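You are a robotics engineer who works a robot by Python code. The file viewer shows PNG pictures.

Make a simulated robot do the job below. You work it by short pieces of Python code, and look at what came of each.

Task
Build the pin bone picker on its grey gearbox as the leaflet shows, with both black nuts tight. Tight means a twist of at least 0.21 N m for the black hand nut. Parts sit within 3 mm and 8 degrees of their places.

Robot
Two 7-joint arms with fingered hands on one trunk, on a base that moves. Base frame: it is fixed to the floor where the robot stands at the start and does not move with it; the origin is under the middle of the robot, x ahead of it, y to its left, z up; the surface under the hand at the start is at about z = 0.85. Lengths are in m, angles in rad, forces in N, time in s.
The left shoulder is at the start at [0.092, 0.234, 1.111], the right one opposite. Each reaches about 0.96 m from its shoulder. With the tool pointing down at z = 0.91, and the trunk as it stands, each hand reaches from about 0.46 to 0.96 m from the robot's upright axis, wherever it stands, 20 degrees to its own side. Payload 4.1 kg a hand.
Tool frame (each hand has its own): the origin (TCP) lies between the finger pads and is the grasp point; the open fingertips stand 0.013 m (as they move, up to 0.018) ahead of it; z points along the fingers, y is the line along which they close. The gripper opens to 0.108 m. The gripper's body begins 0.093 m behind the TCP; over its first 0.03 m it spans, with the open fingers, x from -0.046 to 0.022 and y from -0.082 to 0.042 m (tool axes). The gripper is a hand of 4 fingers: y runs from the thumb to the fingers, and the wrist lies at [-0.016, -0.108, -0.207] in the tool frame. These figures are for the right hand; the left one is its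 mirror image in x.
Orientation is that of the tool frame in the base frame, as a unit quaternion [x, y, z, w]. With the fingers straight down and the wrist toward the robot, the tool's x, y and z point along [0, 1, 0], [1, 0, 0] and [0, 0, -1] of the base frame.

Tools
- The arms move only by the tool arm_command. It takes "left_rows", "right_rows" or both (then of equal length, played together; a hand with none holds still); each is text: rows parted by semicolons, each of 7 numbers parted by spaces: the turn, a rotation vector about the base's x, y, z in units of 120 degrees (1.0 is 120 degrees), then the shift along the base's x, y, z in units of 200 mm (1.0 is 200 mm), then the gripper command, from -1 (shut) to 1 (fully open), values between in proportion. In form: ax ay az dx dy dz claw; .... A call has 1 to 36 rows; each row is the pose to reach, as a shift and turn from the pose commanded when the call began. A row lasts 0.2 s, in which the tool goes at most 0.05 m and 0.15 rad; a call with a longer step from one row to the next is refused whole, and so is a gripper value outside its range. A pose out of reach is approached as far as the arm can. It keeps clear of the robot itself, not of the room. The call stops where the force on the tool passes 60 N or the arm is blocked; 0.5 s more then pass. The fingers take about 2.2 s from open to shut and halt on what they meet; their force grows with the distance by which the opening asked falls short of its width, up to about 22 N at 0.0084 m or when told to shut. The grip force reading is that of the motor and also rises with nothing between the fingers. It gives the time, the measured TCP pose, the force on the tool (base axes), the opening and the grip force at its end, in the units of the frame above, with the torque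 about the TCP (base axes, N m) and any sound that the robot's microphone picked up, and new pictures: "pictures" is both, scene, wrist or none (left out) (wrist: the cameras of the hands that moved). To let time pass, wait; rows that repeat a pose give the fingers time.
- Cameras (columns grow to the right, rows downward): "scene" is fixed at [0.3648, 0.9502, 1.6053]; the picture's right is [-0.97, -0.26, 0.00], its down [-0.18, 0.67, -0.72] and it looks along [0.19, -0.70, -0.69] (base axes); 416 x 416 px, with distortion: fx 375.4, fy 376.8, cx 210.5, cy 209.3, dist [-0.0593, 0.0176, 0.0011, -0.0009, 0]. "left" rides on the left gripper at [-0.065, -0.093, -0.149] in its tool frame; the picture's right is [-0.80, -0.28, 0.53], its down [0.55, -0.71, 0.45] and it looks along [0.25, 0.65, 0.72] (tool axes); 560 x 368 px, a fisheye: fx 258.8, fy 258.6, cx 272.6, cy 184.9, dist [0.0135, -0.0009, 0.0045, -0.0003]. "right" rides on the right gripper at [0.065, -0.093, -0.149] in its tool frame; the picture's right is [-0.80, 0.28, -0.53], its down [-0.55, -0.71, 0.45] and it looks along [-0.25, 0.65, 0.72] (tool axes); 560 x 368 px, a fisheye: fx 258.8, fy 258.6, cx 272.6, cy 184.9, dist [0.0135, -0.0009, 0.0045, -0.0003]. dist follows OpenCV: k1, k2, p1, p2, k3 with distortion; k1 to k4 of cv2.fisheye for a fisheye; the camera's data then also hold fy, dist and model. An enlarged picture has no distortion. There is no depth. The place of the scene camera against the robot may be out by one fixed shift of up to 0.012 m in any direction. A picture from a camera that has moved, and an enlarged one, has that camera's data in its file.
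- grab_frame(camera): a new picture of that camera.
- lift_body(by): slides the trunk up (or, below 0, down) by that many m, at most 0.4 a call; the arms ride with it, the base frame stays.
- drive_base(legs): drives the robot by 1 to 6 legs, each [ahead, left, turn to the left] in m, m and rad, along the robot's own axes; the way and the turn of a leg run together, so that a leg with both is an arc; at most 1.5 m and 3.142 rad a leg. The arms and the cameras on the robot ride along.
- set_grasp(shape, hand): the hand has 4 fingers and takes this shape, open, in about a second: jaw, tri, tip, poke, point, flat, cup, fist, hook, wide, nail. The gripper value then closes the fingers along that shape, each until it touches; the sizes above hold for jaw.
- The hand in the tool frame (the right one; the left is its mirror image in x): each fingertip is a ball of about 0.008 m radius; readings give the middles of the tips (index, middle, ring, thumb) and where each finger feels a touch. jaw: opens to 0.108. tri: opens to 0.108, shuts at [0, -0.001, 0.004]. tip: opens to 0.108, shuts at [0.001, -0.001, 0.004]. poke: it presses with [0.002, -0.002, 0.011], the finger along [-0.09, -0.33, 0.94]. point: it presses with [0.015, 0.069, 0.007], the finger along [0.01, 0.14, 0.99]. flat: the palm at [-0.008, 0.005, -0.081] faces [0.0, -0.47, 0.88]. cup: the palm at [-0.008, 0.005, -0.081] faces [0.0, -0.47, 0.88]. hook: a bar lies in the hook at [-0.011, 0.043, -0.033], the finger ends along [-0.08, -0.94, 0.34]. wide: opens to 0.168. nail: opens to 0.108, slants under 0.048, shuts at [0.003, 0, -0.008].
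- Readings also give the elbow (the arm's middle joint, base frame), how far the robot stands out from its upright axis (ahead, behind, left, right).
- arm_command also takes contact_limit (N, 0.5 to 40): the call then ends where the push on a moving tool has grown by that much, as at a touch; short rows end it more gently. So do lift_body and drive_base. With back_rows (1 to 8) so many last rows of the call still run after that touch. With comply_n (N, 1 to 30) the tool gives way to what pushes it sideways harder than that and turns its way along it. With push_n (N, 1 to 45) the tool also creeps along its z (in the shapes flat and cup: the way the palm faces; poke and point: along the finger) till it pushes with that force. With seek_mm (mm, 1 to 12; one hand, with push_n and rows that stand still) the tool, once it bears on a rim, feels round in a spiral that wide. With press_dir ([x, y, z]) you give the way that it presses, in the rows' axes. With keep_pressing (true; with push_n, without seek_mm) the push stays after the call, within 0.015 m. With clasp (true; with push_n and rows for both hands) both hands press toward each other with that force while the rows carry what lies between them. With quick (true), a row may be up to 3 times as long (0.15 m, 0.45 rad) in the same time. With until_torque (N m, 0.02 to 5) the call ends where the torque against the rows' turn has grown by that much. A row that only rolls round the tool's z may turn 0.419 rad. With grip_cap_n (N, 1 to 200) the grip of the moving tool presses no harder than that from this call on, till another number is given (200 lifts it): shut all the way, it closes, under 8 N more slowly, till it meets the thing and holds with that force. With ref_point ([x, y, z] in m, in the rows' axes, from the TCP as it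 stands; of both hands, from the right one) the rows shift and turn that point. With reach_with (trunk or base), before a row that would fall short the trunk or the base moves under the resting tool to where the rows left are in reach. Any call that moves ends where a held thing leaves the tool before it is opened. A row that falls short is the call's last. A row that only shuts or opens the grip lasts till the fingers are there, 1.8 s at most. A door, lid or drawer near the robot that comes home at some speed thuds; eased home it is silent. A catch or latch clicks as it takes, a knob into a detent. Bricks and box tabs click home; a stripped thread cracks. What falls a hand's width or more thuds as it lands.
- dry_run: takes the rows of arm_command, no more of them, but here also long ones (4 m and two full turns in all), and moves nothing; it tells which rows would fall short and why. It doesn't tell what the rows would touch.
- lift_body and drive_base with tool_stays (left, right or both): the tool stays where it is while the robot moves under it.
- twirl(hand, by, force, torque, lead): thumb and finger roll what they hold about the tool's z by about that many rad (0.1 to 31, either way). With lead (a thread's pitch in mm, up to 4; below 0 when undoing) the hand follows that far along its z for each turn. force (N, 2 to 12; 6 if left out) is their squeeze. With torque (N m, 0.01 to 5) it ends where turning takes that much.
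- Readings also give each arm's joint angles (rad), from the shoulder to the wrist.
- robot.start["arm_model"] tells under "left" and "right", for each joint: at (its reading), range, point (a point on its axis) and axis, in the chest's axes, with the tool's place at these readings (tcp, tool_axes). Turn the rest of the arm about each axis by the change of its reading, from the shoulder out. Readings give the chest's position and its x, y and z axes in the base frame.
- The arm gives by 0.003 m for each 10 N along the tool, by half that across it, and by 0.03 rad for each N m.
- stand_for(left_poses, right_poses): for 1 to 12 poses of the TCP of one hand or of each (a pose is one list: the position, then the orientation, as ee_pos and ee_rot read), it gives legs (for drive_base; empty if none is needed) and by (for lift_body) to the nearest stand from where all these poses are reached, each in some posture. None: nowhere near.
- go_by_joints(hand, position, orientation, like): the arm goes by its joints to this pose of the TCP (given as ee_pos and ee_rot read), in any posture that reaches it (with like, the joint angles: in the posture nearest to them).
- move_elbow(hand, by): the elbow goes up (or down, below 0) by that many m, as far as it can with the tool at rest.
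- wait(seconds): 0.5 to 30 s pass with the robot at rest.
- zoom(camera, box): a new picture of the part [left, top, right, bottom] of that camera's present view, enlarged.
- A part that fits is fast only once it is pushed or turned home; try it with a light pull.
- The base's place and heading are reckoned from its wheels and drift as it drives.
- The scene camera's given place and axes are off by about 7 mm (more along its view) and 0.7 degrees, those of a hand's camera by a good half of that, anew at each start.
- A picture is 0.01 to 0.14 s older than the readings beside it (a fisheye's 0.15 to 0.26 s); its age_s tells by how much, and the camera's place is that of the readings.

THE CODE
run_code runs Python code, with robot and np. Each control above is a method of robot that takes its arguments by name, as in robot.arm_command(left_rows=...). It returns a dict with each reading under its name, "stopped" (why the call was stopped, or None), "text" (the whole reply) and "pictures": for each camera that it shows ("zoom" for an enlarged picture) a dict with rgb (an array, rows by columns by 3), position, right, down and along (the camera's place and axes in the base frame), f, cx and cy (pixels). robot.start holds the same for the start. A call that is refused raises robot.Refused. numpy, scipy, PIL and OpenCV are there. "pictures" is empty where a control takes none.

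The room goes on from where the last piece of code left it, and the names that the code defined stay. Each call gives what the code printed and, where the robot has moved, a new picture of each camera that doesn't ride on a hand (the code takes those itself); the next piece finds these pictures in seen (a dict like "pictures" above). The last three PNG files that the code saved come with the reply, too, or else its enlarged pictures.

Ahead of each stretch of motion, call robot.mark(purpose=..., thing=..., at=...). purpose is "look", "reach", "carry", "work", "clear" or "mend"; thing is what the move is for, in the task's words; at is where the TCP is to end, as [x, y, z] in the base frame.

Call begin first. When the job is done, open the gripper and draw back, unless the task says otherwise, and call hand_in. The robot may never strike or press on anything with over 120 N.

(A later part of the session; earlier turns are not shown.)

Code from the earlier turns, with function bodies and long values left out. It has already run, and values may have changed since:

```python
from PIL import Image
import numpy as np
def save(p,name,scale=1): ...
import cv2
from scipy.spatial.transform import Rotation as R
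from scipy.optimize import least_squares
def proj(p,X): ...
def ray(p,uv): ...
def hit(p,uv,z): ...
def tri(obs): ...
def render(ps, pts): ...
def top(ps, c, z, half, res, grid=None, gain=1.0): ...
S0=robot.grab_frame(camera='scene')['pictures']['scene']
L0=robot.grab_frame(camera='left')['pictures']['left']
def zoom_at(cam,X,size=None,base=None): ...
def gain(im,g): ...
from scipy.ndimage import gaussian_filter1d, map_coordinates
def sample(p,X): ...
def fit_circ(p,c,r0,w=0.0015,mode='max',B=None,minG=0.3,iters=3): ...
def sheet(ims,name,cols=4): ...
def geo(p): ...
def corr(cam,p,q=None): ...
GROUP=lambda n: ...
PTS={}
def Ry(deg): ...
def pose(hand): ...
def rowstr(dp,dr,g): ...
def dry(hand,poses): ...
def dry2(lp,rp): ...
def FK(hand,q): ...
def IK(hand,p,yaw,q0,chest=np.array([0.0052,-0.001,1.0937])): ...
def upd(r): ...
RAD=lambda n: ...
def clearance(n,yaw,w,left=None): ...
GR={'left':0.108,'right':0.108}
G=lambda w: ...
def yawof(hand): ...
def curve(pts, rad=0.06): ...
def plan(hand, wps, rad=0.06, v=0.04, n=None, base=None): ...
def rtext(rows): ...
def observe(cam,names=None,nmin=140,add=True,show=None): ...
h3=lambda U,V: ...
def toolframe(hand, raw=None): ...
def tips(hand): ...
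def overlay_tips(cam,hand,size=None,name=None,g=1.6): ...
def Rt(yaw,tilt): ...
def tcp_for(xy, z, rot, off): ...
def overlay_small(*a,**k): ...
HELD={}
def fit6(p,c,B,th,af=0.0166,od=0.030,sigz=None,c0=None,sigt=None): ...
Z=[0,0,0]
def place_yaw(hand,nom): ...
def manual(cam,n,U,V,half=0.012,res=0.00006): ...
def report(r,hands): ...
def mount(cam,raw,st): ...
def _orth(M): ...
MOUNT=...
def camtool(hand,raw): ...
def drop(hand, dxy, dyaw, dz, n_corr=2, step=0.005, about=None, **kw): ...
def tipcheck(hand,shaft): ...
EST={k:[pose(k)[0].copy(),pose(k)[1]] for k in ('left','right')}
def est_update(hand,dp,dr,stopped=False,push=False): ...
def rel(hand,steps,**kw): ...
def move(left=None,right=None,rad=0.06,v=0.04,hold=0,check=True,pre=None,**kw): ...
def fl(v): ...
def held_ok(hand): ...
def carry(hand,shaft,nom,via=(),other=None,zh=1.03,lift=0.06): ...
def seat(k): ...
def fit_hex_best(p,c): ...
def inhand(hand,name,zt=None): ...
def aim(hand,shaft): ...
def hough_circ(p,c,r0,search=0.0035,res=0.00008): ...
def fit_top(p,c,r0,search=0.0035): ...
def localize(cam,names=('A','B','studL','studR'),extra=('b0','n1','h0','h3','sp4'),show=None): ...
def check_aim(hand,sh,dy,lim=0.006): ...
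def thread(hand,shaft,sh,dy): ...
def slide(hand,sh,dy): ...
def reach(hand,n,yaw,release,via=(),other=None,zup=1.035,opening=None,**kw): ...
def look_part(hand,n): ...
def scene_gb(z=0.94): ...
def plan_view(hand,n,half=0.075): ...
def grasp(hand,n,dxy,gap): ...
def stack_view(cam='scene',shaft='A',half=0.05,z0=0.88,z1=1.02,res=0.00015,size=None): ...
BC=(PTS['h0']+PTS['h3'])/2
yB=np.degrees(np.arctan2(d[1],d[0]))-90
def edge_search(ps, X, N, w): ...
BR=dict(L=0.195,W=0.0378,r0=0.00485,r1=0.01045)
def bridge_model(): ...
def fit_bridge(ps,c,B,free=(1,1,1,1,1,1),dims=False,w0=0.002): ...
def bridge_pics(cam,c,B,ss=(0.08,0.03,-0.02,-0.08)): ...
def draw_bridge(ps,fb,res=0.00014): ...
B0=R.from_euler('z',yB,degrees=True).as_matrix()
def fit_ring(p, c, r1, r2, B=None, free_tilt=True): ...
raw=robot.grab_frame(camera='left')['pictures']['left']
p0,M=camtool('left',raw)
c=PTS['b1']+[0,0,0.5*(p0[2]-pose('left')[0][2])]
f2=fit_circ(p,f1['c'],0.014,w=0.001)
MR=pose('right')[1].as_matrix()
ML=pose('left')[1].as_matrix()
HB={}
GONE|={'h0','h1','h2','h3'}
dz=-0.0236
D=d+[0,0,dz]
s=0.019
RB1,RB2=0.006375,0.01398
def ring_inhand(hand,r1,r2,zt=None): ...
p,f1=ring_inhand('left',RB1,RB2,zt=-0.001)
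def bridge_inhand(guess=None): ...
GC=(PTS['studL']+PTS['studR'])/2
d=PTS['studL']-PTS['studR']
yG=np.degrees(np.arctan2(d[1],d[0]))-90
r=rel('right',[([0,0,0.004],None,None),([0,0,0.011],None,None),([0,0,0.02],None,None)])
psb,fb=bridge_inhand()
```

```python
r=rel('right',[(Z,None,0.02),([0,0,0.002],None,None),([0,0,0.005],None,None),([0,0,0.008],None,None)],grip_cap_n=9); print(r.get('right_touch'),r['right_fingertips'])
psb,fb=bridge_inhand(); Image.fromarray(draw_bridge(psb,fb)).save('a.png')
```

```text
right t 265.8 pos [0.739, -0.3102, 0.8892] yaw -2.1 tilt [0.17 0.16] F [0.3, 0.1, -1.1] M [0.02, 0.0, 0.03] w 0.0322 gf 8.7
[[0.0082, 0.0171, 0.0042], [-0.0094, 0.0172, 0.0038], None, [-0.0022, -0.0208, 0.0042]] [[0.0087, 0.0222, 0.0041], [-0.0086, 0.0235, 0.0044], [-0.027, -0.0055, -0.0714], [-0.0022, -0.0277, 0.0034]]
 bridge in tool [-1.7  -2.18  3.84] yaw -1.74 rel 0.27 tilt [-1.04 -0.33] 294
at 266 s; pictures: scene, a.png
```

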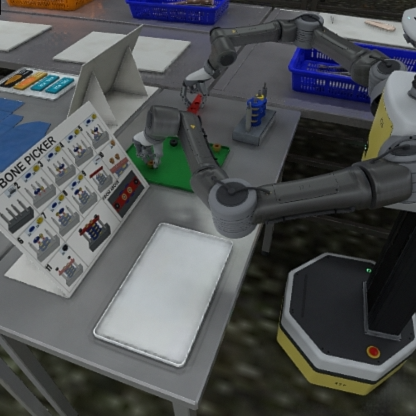

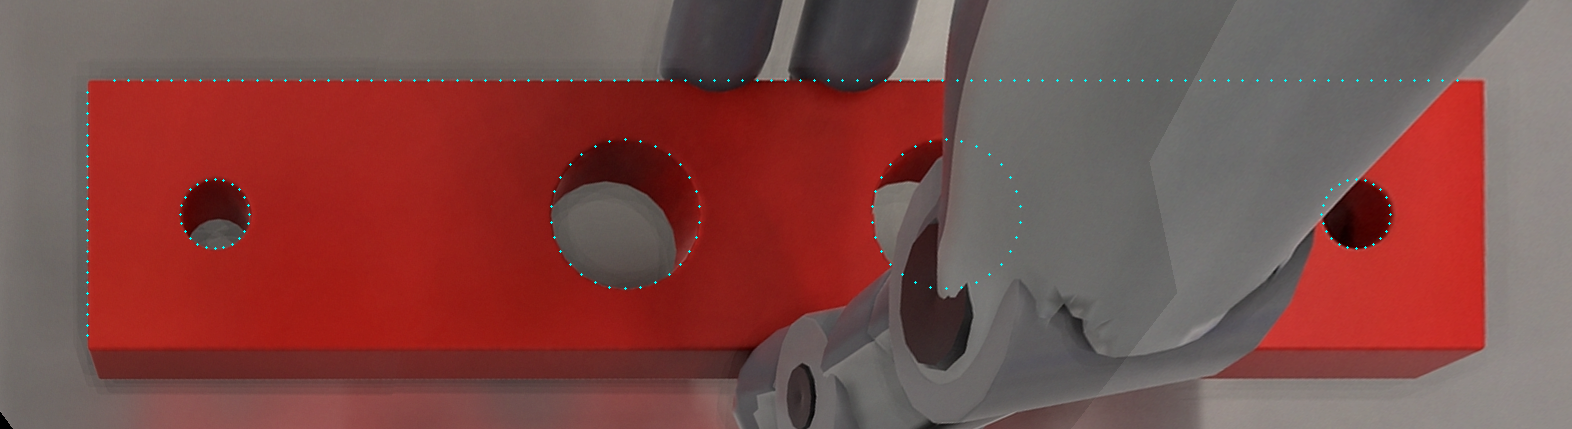

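```python
def pred_cam(hand,p,yaw):
    t,Mm=MOUNT[hand]; M=Ry(yaw).as_matrix(); C=M@Mm; o=geo(L0); o.update(position=np.array(p)+M@t,right=C[:,0],down=C[:,1],along=C[:,2]); return o
for pp,y in (((0.57,0.05,1.06),-45),((0.57,0.05,1.06),-55),((0.57,0.03,1.03),-50)):
    print(pp,y,proj(pred_cam('left',pp,y),np.array([PTS['studL'],PTS['studR']+[0,0,0.02]])))
rel_yaw=fb['yaw']-np.degrees(np.arctan2(HB['M'][1,1],HB['M'][0,1])); yR=yG-rel_yaw
pR=tcp_for(GC,1.029,Ry(yR),HB['c']); r0=EST['right'][0]; l0=EST['left'][0]
r=move(right=[(np.array([0.70,-0.303,1.0]),-4,None),(np.array([0.58,-0.272,1.04]),yR,None),(pR,yR,None)],left=[(l0+[0,0,0.07],yawof('left'),None),(np.array([0.57,0.05,1.06]),-50,None)],rad=0.04,v=0.025)
print(r.get('right_touch'))
psb,fb=bridge_inhand(); Image.fromarray(draw_bridge(psb,fb)).save('a.png')
save(robot.grab_frame(camera='right')['pictures']['right'],'b.png',2); save(robot.grab_frame(camera='left')['pictures']['left'],'c.png',2)
```

```text
(0.57, 0.05, 1.06) -45 [[413.6224  71.6856]
 [430.987   -4.8932]]
(0.57, 0.05, 1.06) -55 [[382.307   69.3991]
 [388.9945  -2.0612]]
(0.57, 0.03, 1.03) -50 [[391.6713  60.7182]
 [405.1539 -16.5733]]
STOPPED stopped in row 11 (right hand): the held thing left the tool; the commanded pose is now the measured one
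   ['heard: thud', 'stopped in row 11 (right hand): the held thing left the tool; the commanded pose is now the measured one']
left t 268.5 pos [0.6719, 0.0535, 0.999] yaw -42.5 tilt [0.1  0.05] F [0.7, -0.2, -1.1] M [0.01, 0.02, -0.03] w 0.024 gf 13.7
right t 268.5 pos [0.6211, -0.2834, 1.0255] yaw -8.8 tilt [ 0.15 -0.17] F [0.6, 0.6, -0.8] M [-0.01, 0.05, 0.02] w 0.0216 gf 8.4
   err mm [101.9   3.5 -61. ] rows 16
   err mm [125.6 -32.5  -3.5] rows 16
None
 bridge in tool [-1.04 -1.92  3.13] yaw -7.87 rel 0.67 tilt [-5.2  -0.43] 62
at 268 s; pictures: scene, a.png, b.png, c.png
```

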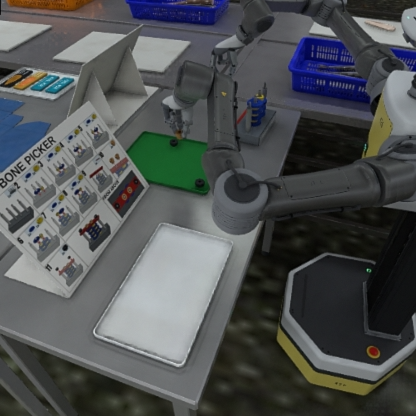

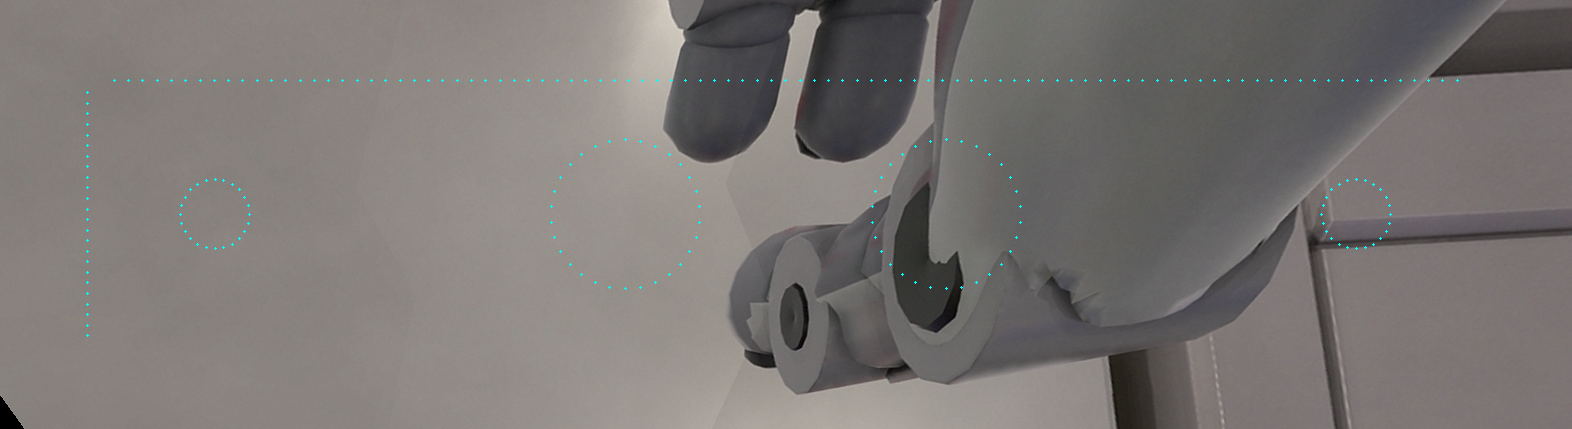

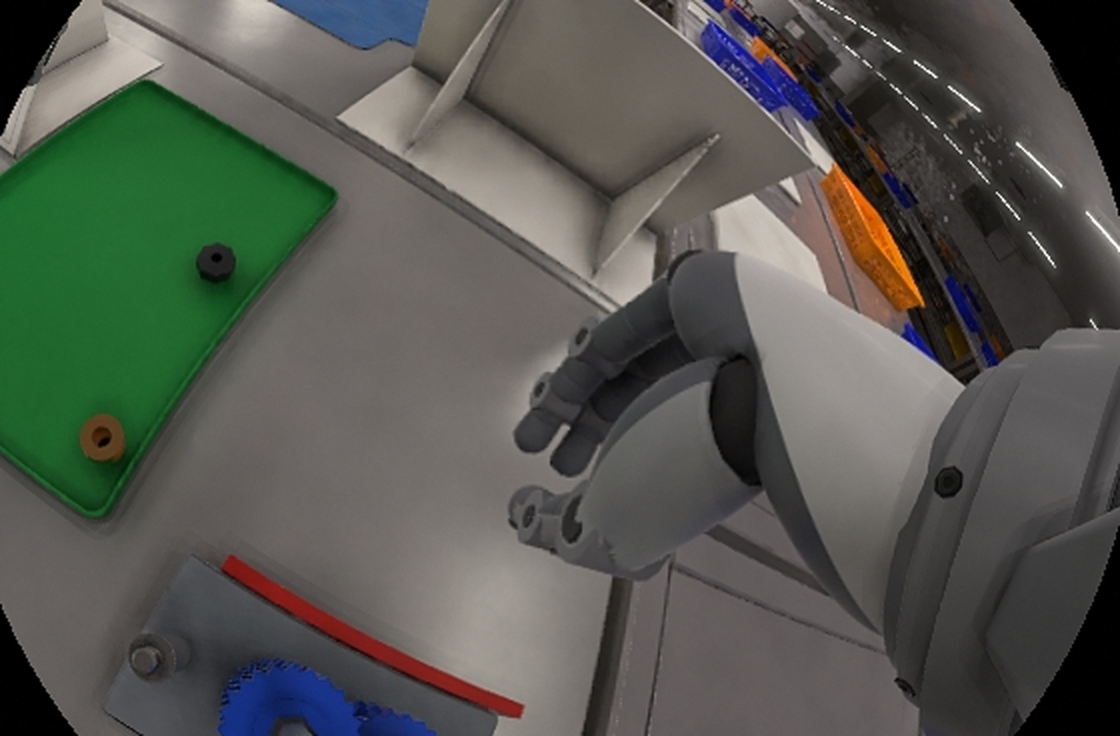

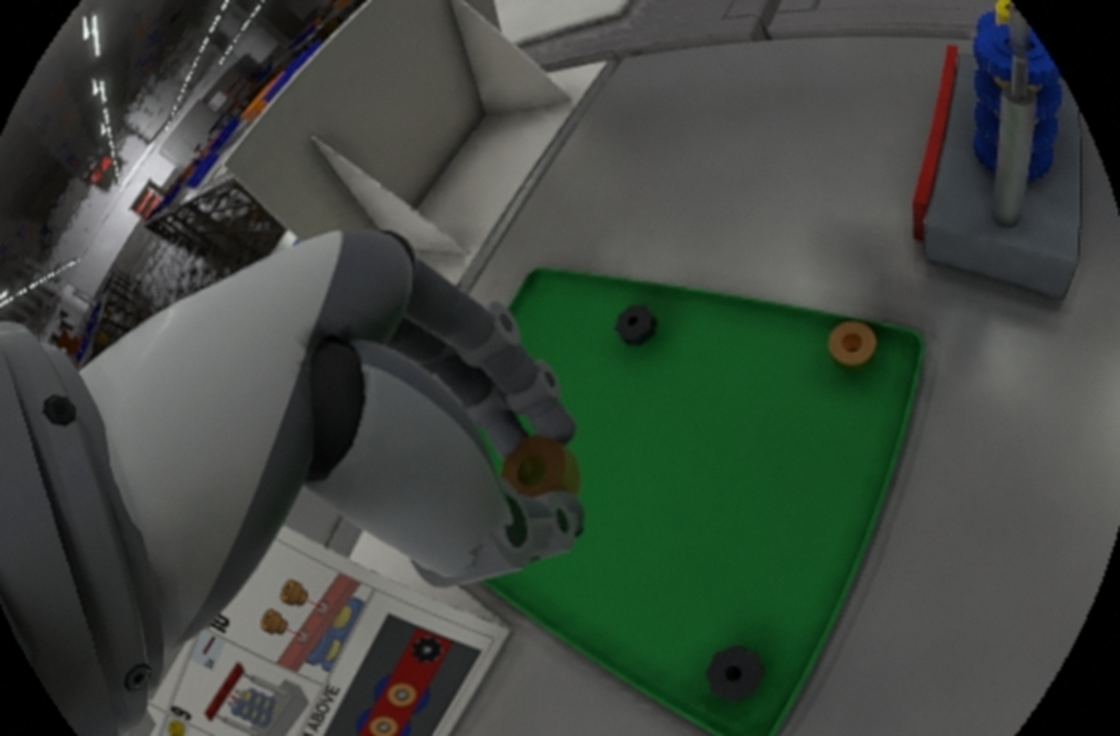

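```python
EST['left']=[pose('left')[0],pose('left')[1]]
dt=localize('right',extra=('b0',)); dt=localize('left',extra=('b0','n0'))
RR=robot.grab_frame(camera='right')['pictures']['right']; LL=robot.grab_frame(camera='left')['pictures']['left']
ZA=robot.zoom(camera='right',box=[80,250,174,344])['pictures']['zoom']; ZB=robot.zoom(camera='right',box=[200,274,294,368])['pictures']['zoom']
ZC=robot.zoom(camera='left',box=[425,65,519,159])['pictures']['zoom']; ZD=robot.zoom(camera='left',box=[435,0,529,94])['pictures']['zoom']
def big(p,g=1.6,s=840): return cv2.resize(gain(p['rgb'],g),(s,s),interpolation=cv2.INTER_CUBIC)
sheet([big(ZA),big(ZB)],'a.png',2); sheet([big(ZC),big(ZD)],'b.png',2)
ZE=zoom_at('scene',(0.52,-0.255,0.92),base=corr('scene',S0)); sheet([big(ZE)],'c.png',1)
```

```text
no features
  localize [ 2.86 -1.46 -1.21] [('b0', 0.88, 0.8100000023841858), ('n0', 0.65, 0.9200000166893005)]
at 268 s; pictures: a.png, b.png, c.png
```

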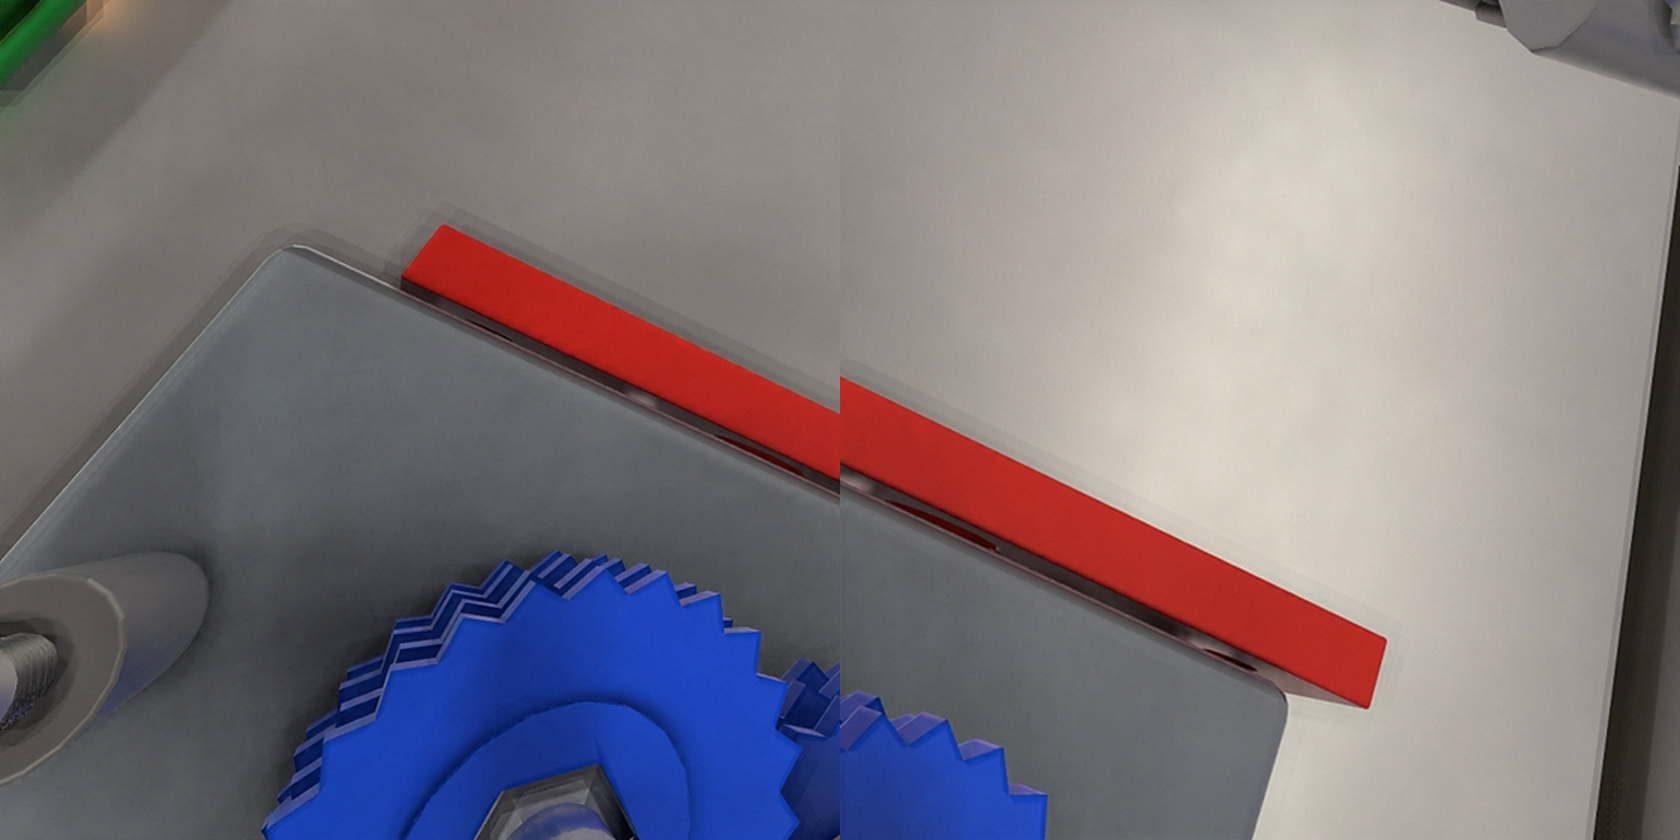

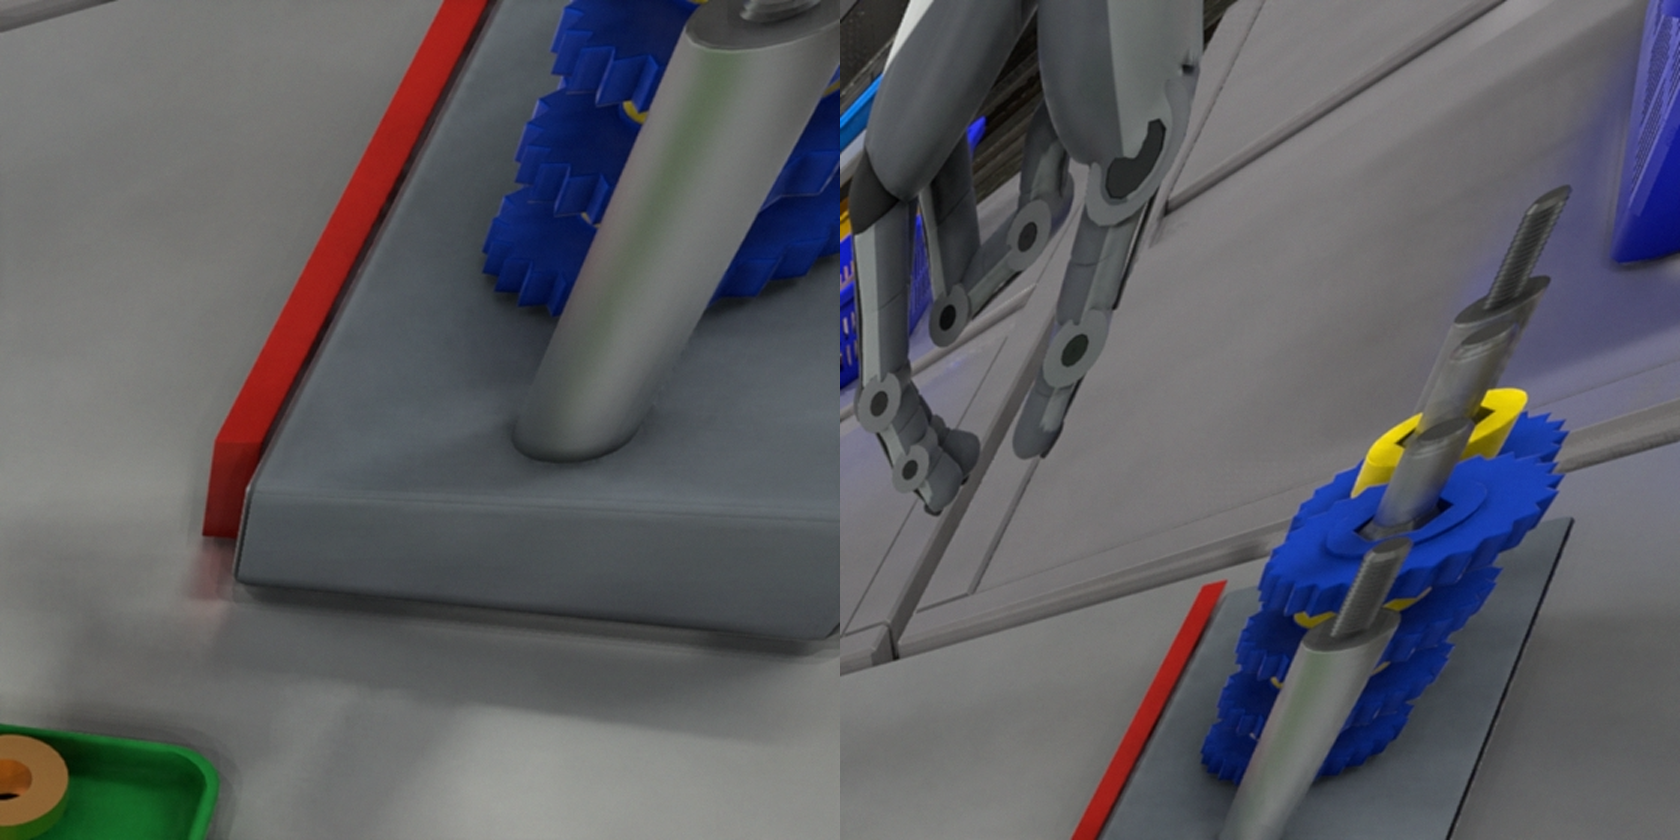

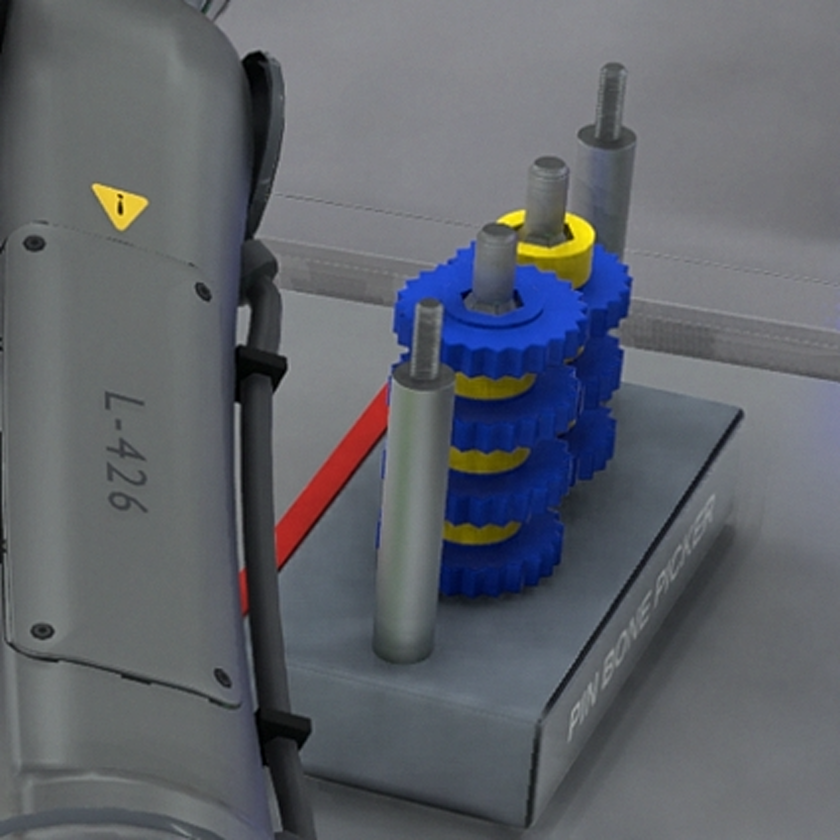

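```python
g=lambda U,V:((U+.5)/1.5-.5,(V+.5)/1.5-.5)
a,b,c,d=corr('right',ZA),corr('right',ZB),corr('left',ZC),corr('left',ZD)
for nm,o in (('Lfar',[(a,g(442,225)),(c,g(217,441))]),('Lnear',[(a,g(402,275)),(c,g(262,443))]),('Rfar',[(b,g(546,639)),(d,g(365,586))]),('Rnear',[(b,g(528,708)),(d,g(386,581))]),('BL',[(a,g(290,246)),(c,g(250,487))])):
    print(nm,tri(o))
print(PTS['BL'])
eG=np.array([np.cos(np.radians(yG)),np.sin(np.radians(yG)),0]); lG=np.array([-eG[1],eG[0],0])
for nm,p,uv,z in (('Lfar',a,g(442,225),0.8895),('Lnear',a,g(402,275),0.8895),('Rfar',b,g(546,639),0.8895),('Rnear',b,g(528,708),0.8895),('BL',a,g(290,246),0.8915),('BR',b,g(445,695),0.8915)):
    X=hit(p,uv,z); print(nm,X,((X-GC)@eG*1e3).round(1),((X-GC)@lG*1e3).round(1))
e=corr('scene',ZE); h2=lambda U,V:((U+.5)*416/840-.5,(V+.5)*416/840-.5)
print(proj(e,np.array([PTS['studL'],PTS['A'],PTS['B'],PTS['studR']]))*840/416)
```

```text
Lfar (array([ 0.572 , -0.1852,  0.8858]), array([0.0012, 0.0012]))
Lnear (array([ 0.563 , -0.1836,  0.8854]), array([0.0013, 0.0013]))
Rfar (array([ 0.5383, -0.3749,  0.8866]), array([0.0021, 0.0021]))
Rnear (array([ 0.5296, -0.3737,  0.8865]), array([0.0015, 0.0015]))
BL (array([ 0.5631, -0.1663,  0.8886]), array([0.001, 0.001]))
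[ 0.5581 -0.1642  0.8907]
Lfar [ 0.5728 -0.1855  0.8895] 66.7 79.8
Lnear [ 0.5639 -0.1839  0.8895] 57.7 79.7
Rfar [ 0.5404 -0.3735  0.8895] 68.1 -111.0
Rnear [ 0.5311 -0.3721  0.8895] 58.8 -111.2
BL [ 0.5638 -0.1667  0.8915] 54.5 96.7
BR [ 0.5308 -0.3555  0.8915] 55.5 -95.0
[[429.2053 301.5415]
 [497.2384 228.1788]
 [548.8079 161.7845]
 [613.4502  65.4812]]
at 268 s; pictures: none, as the robot has not moved
```

```python
sS=corr('scene',S0)
for U,V in ((620,240),(680,210),(700,163),(580,240),(545,400),(565,500),(565,600),(430,310)):
    d_=ray(sS,(170+U/8.32,40+V/8.32)); out=[]
    for yy in (0.115,0.15):
        X=sS['position']+d_*(yy-sS['position'][1])/d_[1]; out.append(((X[0]-0.5629)*1e3).round(0)); out.append(((X[2]-1.1187)*1e3).round(0))
    print(U,V,out)
Tp=GC+0.057*eG-0.012*lG; print(Tp)
th=np.array([-0.0062,-0.0609,0.0019])
for z in (0.915,0.872):
    p=tcp_for(Tp+(0.025*eG if z<0.9 else 0),z,Ry(yG),th); print(p,dry('right',[(p,yG)]).split('\n')[0])
ZF=robot.zoom(camera='left',box=[380,0,500,120])['pictures']['zoom']; ZH=robot.zoom(camera='scene',box=[190,0,300,110])['pictures']['zoom']
sheet([big(ZF),big(ZH)],'a.png',2)
```

```text
620 240 [np.float64(-77.0), np.float64(118.0), np.float64(-82.0), np.float64(133.0)]
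680 210 [np.float64(-93.0), np.float64(128.0), np.float64(-98.0), np.float64(143.0)]
700 163 [np.float64(-98.0), np.float64(142.0), np.float64(-102.0), np.float64(156.0)]
580 240 [np.float64(-66.0), np.float64(117.0), np.float64(-72.0), np.float64(132.0)]
545 400 [np.float64(-58.0), np.float64(68.0), np.float64(-64.0), np.float64(85.0)]
565 500 [np.float64(-65.0), np.float64(38.0), np.float64(-71.0), np.float64(56.0)]
565 600 [np.float64(-67.0), np.float64(5.0), np.float64(-73.0), np.float64(25.0)]
430 310 [np.float64(-23.0), np.float64(92.0), np.float64(-31.0), np.float64(108.0)]
[ 0.547  -0.2741  1.0029]
[ 0.608  -0.2788  0.915 ] every row is in reach
[ 0.6326 -0.2832  0.872 ] every row is in reach
at 268 s; pictures: scene, a.png
```

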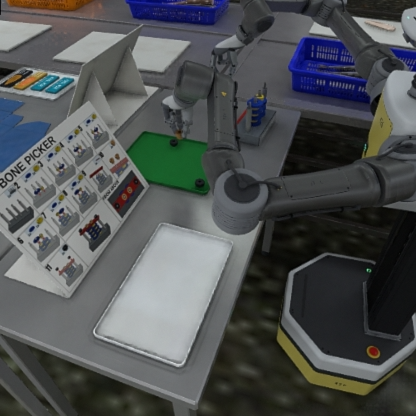

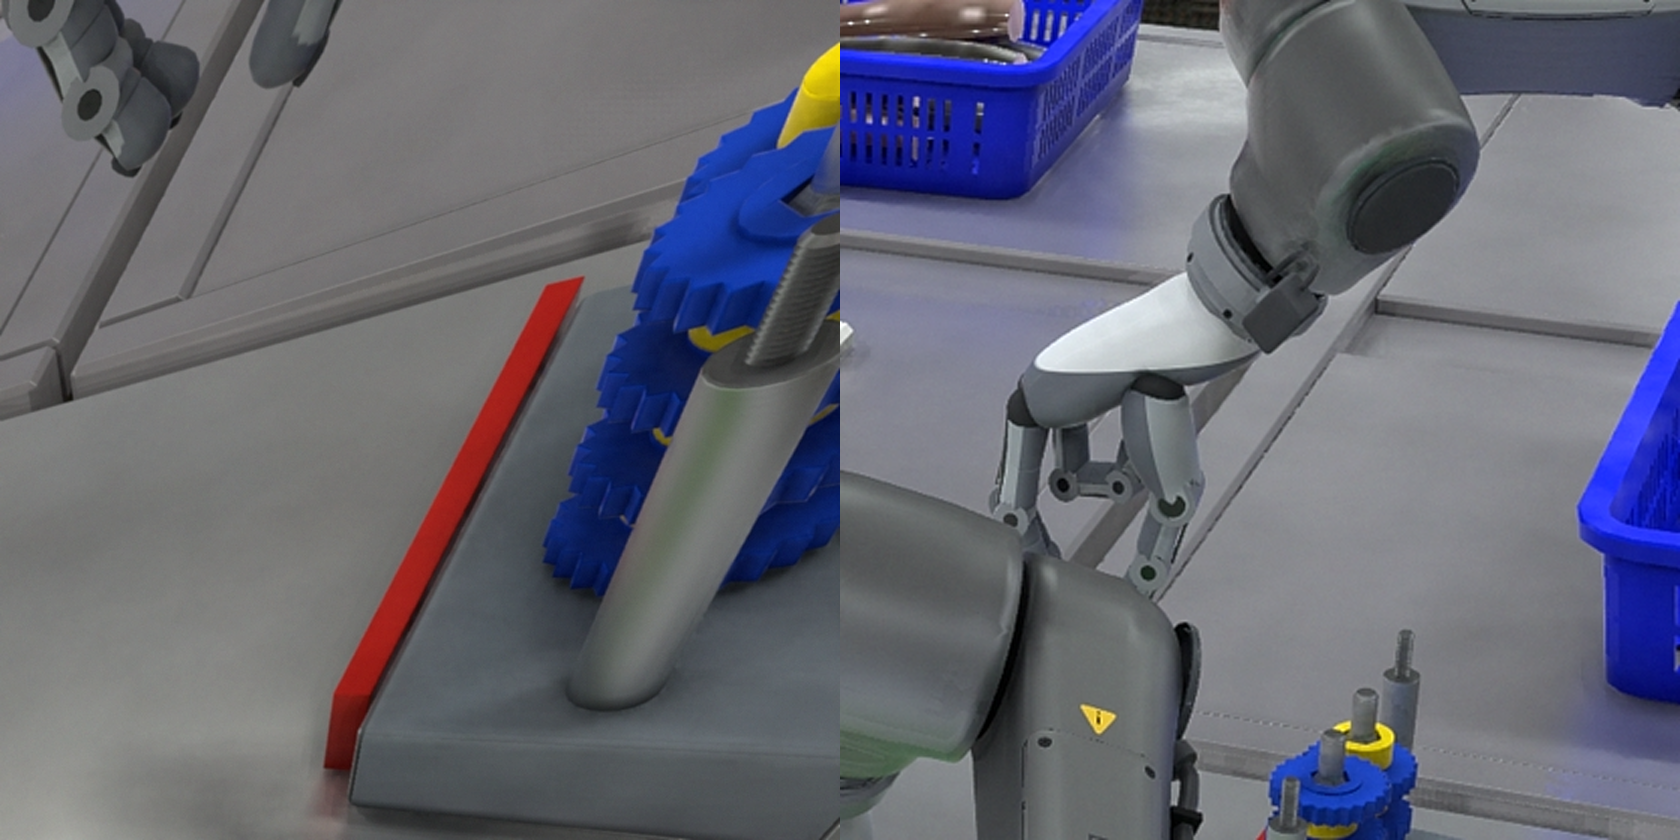

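```python
p=tcp_for(Tp,0.910,Ry(yG),th)
robot.mark(purpose='mend',thing='red bridge',at=fl(np.r_[p[:2],0.899]))
r=upd(robot.set_grasp(shape='nail',hand='right')); GR['right']=0.108; print(r['right_fingertips'],r['right_width'])
EST['right']=[pose('right')[0],pose('right')[1]]
r=move(right=[(p+[0.004,0,0.04],yG,None),(p,yG,None)],v=0.025,rad=0.02,grip_cap_n=200)
T=tips('right'); print(T,(T[3]-GC)@eG,(T[3]-GC)@lG)
def view(cam,X,size=None,g=1.6):
    base=corr(cam,robot.grab_frame(camera=cam)['pictures'][cam]); p=corr(cam,zoom_at(cam,X,size=size,base=base)); return p,big(p,g)
X=np.r_[Tp[:2],0.895]; pl,il=view('left',X); pr_,ir=view('right',X,130); ps_,is_=view('scene',X)
sheet([il,ir],'a.png',2); sheet([is_],'b.png',1)
```

```text
[[0.001, 0.0582, 0.0048], [-0.01, -0.0046, -0.0472], [-0.0267, -0.0083, -0.0594], [-0.007, -0.0592, 0.0025]] 0.1024
right t 271.3 pos [0.6079, -0.2778, 0.9096] yaw -10.0 tilt [ 0.15 -0.18] F [0.6, -0.6, 0.0] M [0.03, 0.03, 0.03] w 0.1019 gf 0.1
   err mm [-0.1  1.  -0.4] rows 7
[[ 0.6662 -0.2883  0.9058]
 [ 0.6021 -0.2867  0.961 ]
 [ 0.5958 -0.3027  0.9687]
 [ 0.5469 -0.2735  0.9066]] 0.05684622924443353 -0.011418698679241307
at 272 s; pictures: scene, a.png, b.png
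```

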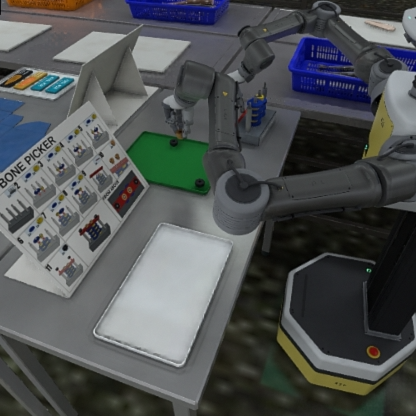

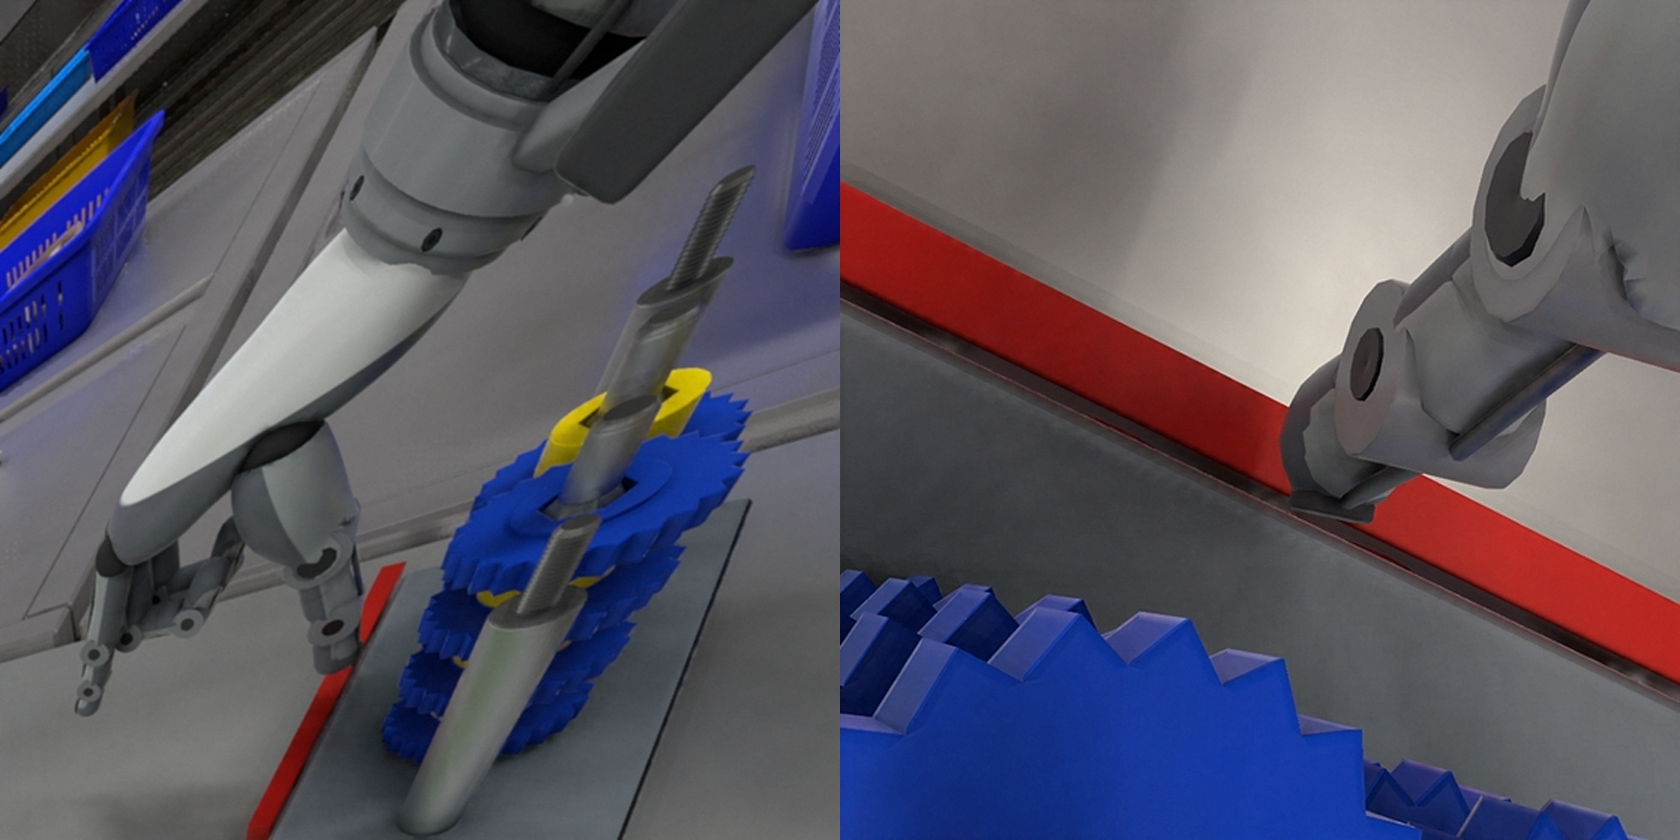

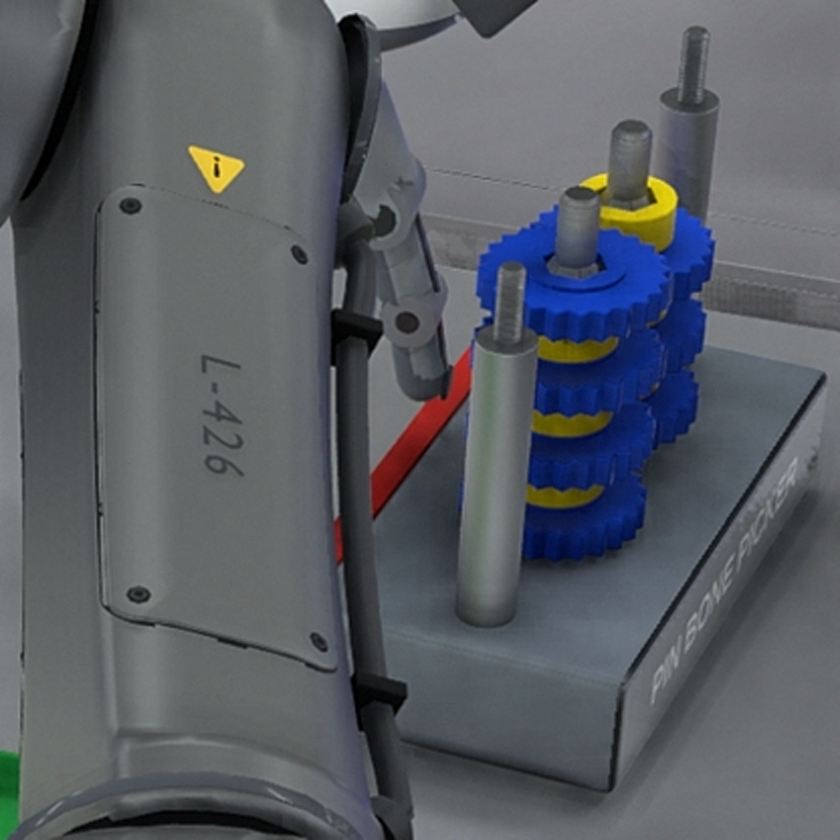

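```python
f=eG*0.002
r=rel('right',[(f*min(1,k/2)+[0,0,-0.0025*k],None,None) for k in range(1,7)],contact_limit=2.5); print(r.get('right_touch'))
pr_,ir=view('right',X,130); ps_,is_=view('scene',X); sheet([ir,is_],'a.png',2)
```

```text
STOPPED stopped in row 6 (right hand): the force on the tool changed by as much as was asked; the commanded pose now lies on the row's line, as far along as the tool got
   ["stopped in row 6 (right hand): the force on the tool changed by as much as was asked; the commanded pose now lies on the row's line, as far along as the tool got"]
right t 275.6 pos [0.609, -0.2783, 0.8964] yaw -9.8 tilt [-0.09 -0.07] F [0.4, -1.4, 2.3] M [0.01, 0.14, 0.02] w 0.103 gf 0.0
[None, None, None, [-0.0067, -0.0605, 0.0089]]
at 276 s; pictures: scene, a.png
```

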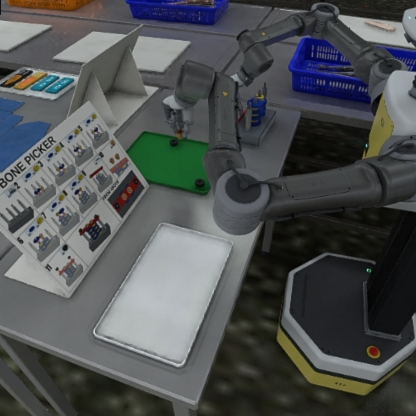

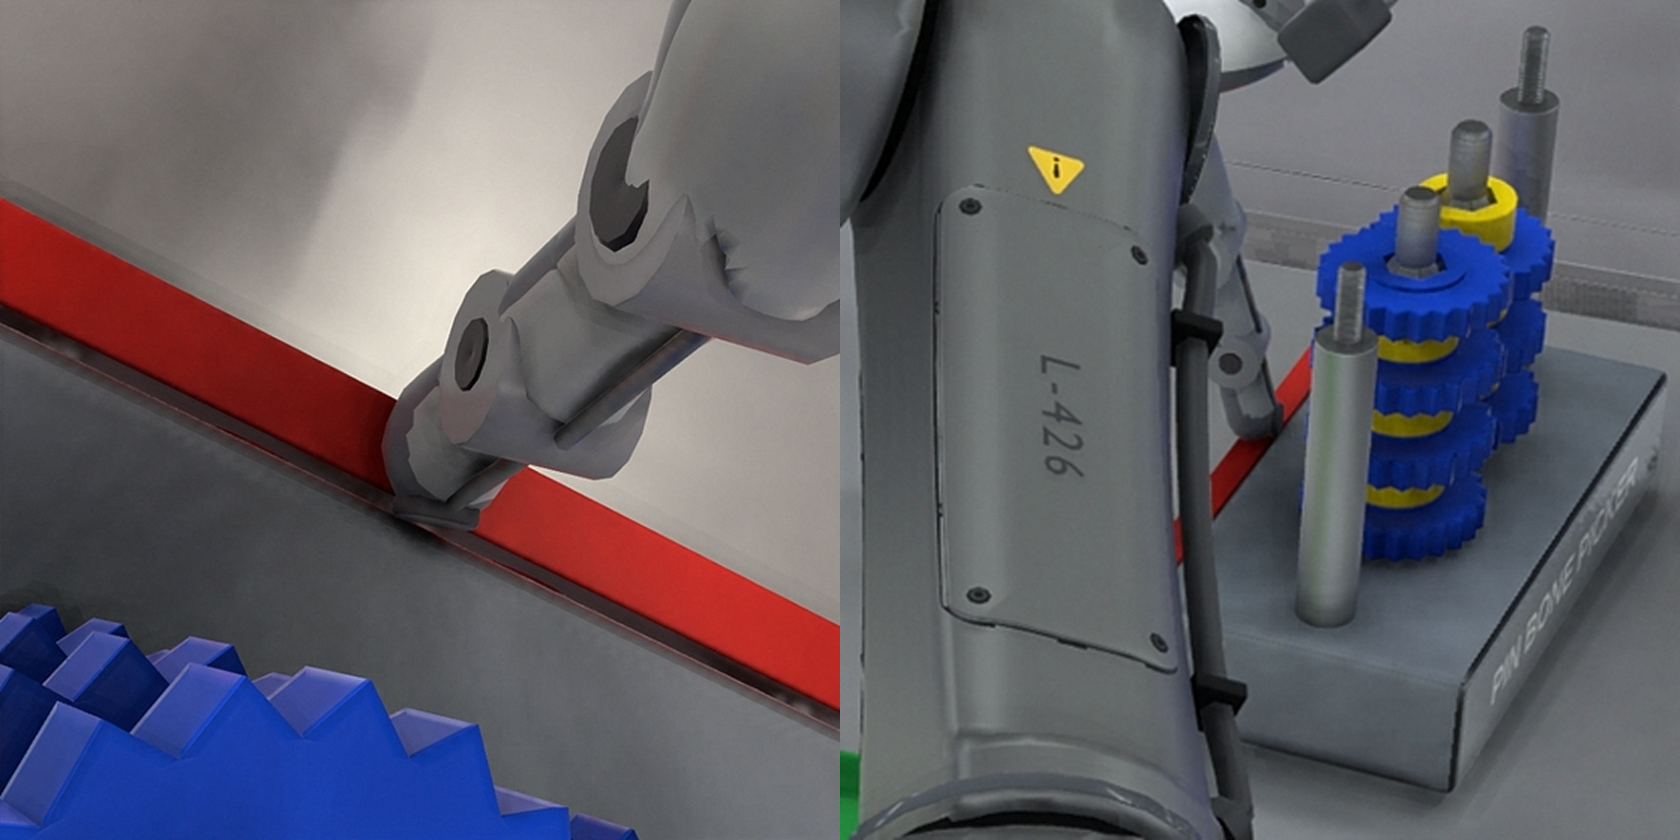

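```python
st=[]
for a in np.radians([3,8,14,20,26,32,38]):
    st.append((eG*(0.0376*np.sin(a)+0.0045*(1-np.cos(a)))+[0,0,0.0376*(np.cos(a)-1)+0.0045*np.sin(a)-0.0004],None,None))
r=rel('right',st,contact_limit=10); print(r.get('right_touch'))
X=np.r_[(GC+0.08*eG-0.012*lG)[:2],0.865]; pl,il=view('left',X,130); save(robot.grab_frame(camera='right')['pictures']['right'],'b.png',2); sheet([il],'a.png',1)
```

```text
right t 277.5 pos [0.6345, -0.2826, 0.8907] yaw -9.8 tilt [ 0.07 -0.09] F [0.3, -0.5, 0.6] M [-0.02, -0.02, -0.03] w 0.1061 gf 0.1
None
at 278 s; pictures: scene, b.png, a.png
```

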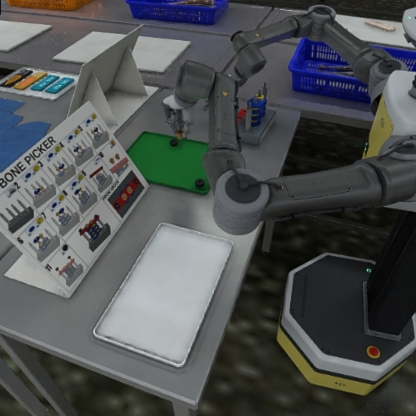

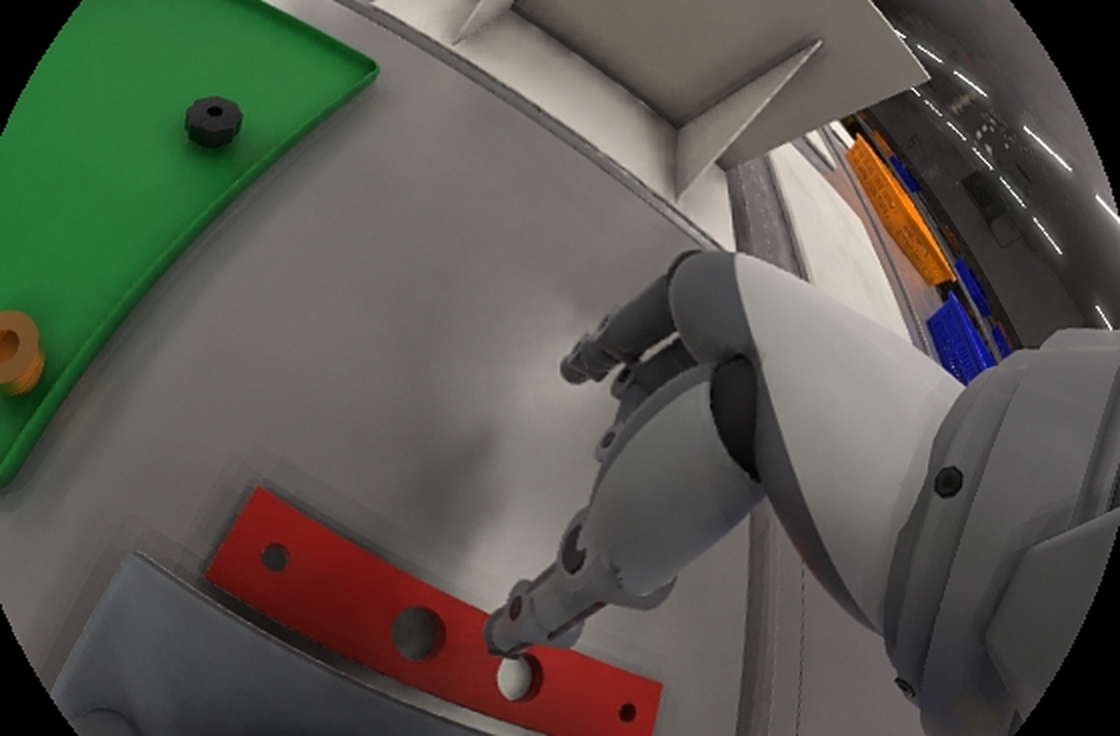

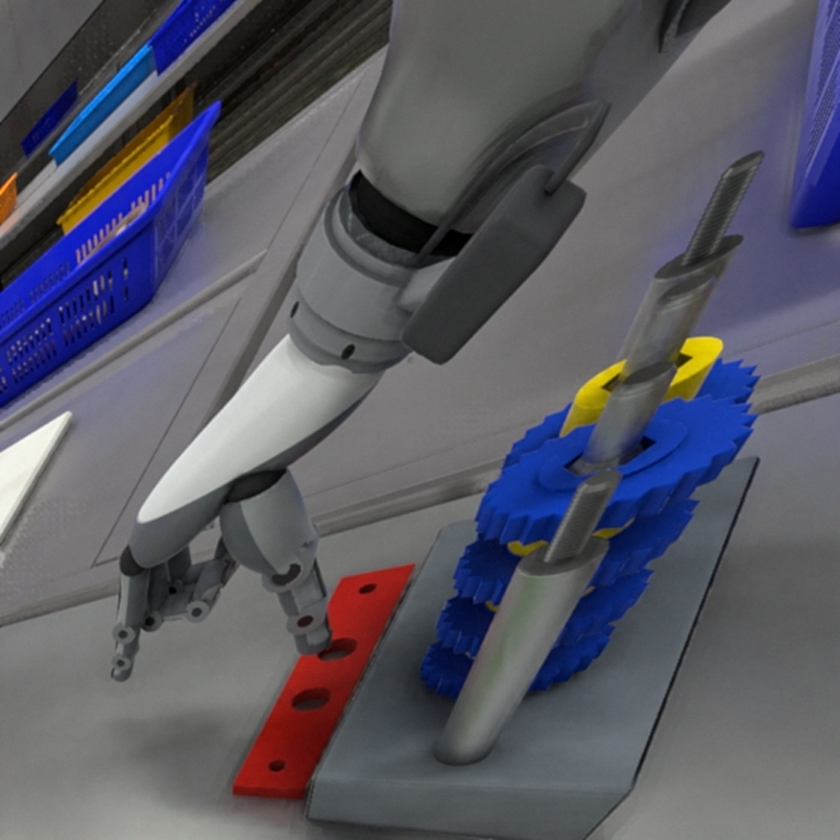

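```python
def find_bridge(cam,c0,yaw0,z=0.861):
    raw=robot.grab_frame(camera=cam)['pictures'][cam]; p=corr(cam,raw); res=0.0005; half=0.14
    im=top(p,c0[:2],z,half,res).astype(float); mask=((im[...,0]>1.8*im[...,1])&(im[...,0]>1.8*im[...,2])&(im[...,0]>70)).astype(np.uint8)
    pts=np.argwhere(mask)[:,::-1].astype(np.float32); (cu,cv_),(w_,h_),ang=cv2.minAreaRect(pts)
    c=np.array([c0[0]+half-cv_*res,c0[1]+half-cu*res,z]); ang=ang if w_>h_ else ang-90; print('  coarse',c,w_*res,h_*res,-ang)
    best=None; B=R.from_euler('z',-ang,degrees=True).as_matrix(); ps=bridge_pics(cam,c,B)
    for dx in (0,0.002,-0.002):
      for dy_ in (0,0.002,-0.002):
        f0=fit_bridge(ps,c+B@np.array([dx,dy_,0]),B,free=(1,1,0,0,0,1),w0=0.003); f1=fit_bridge(ps,f0['c'],f0['B'],w0=0.001)
        if best is None or f1['n']>best['n']: best=f1
      if best['n']>280: break
    print('  bridge',best['c'],'yaw %.2f'%best['yaw'],best['tilt'],best['n']); return ps,best
psb,fb=find_bridge('right',X,yG); Image.fromarray(draw_bridge(psb,fb)).save('a.png')
raw=robot.grab_frame(camera='right')['pictures']['right']; p0,M=camtool('right',raw); tc=p0+M@np.array([-0.0067,-0.0605,0.0089])
print('thumb->centre',(fb['c']-tc)*1e3,(fb['c']-GC)@eG,(fb['c']-GC)@lG)
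```

```text
coarse [ 0.5657 -0.2812  0.861 ] 0.1944589385986328 0.03701799011230469 -9.776987075805664
  bridge [ 0.5651 -0.2822  0.8599] yaw -9.64 [-0.9311  0.0044] 343
thumb->centre [ -8.2021  -3.745  -22.0355] 0.07628233855303354 -0.01677925704304653
at 278 s; pictures: a.png
```

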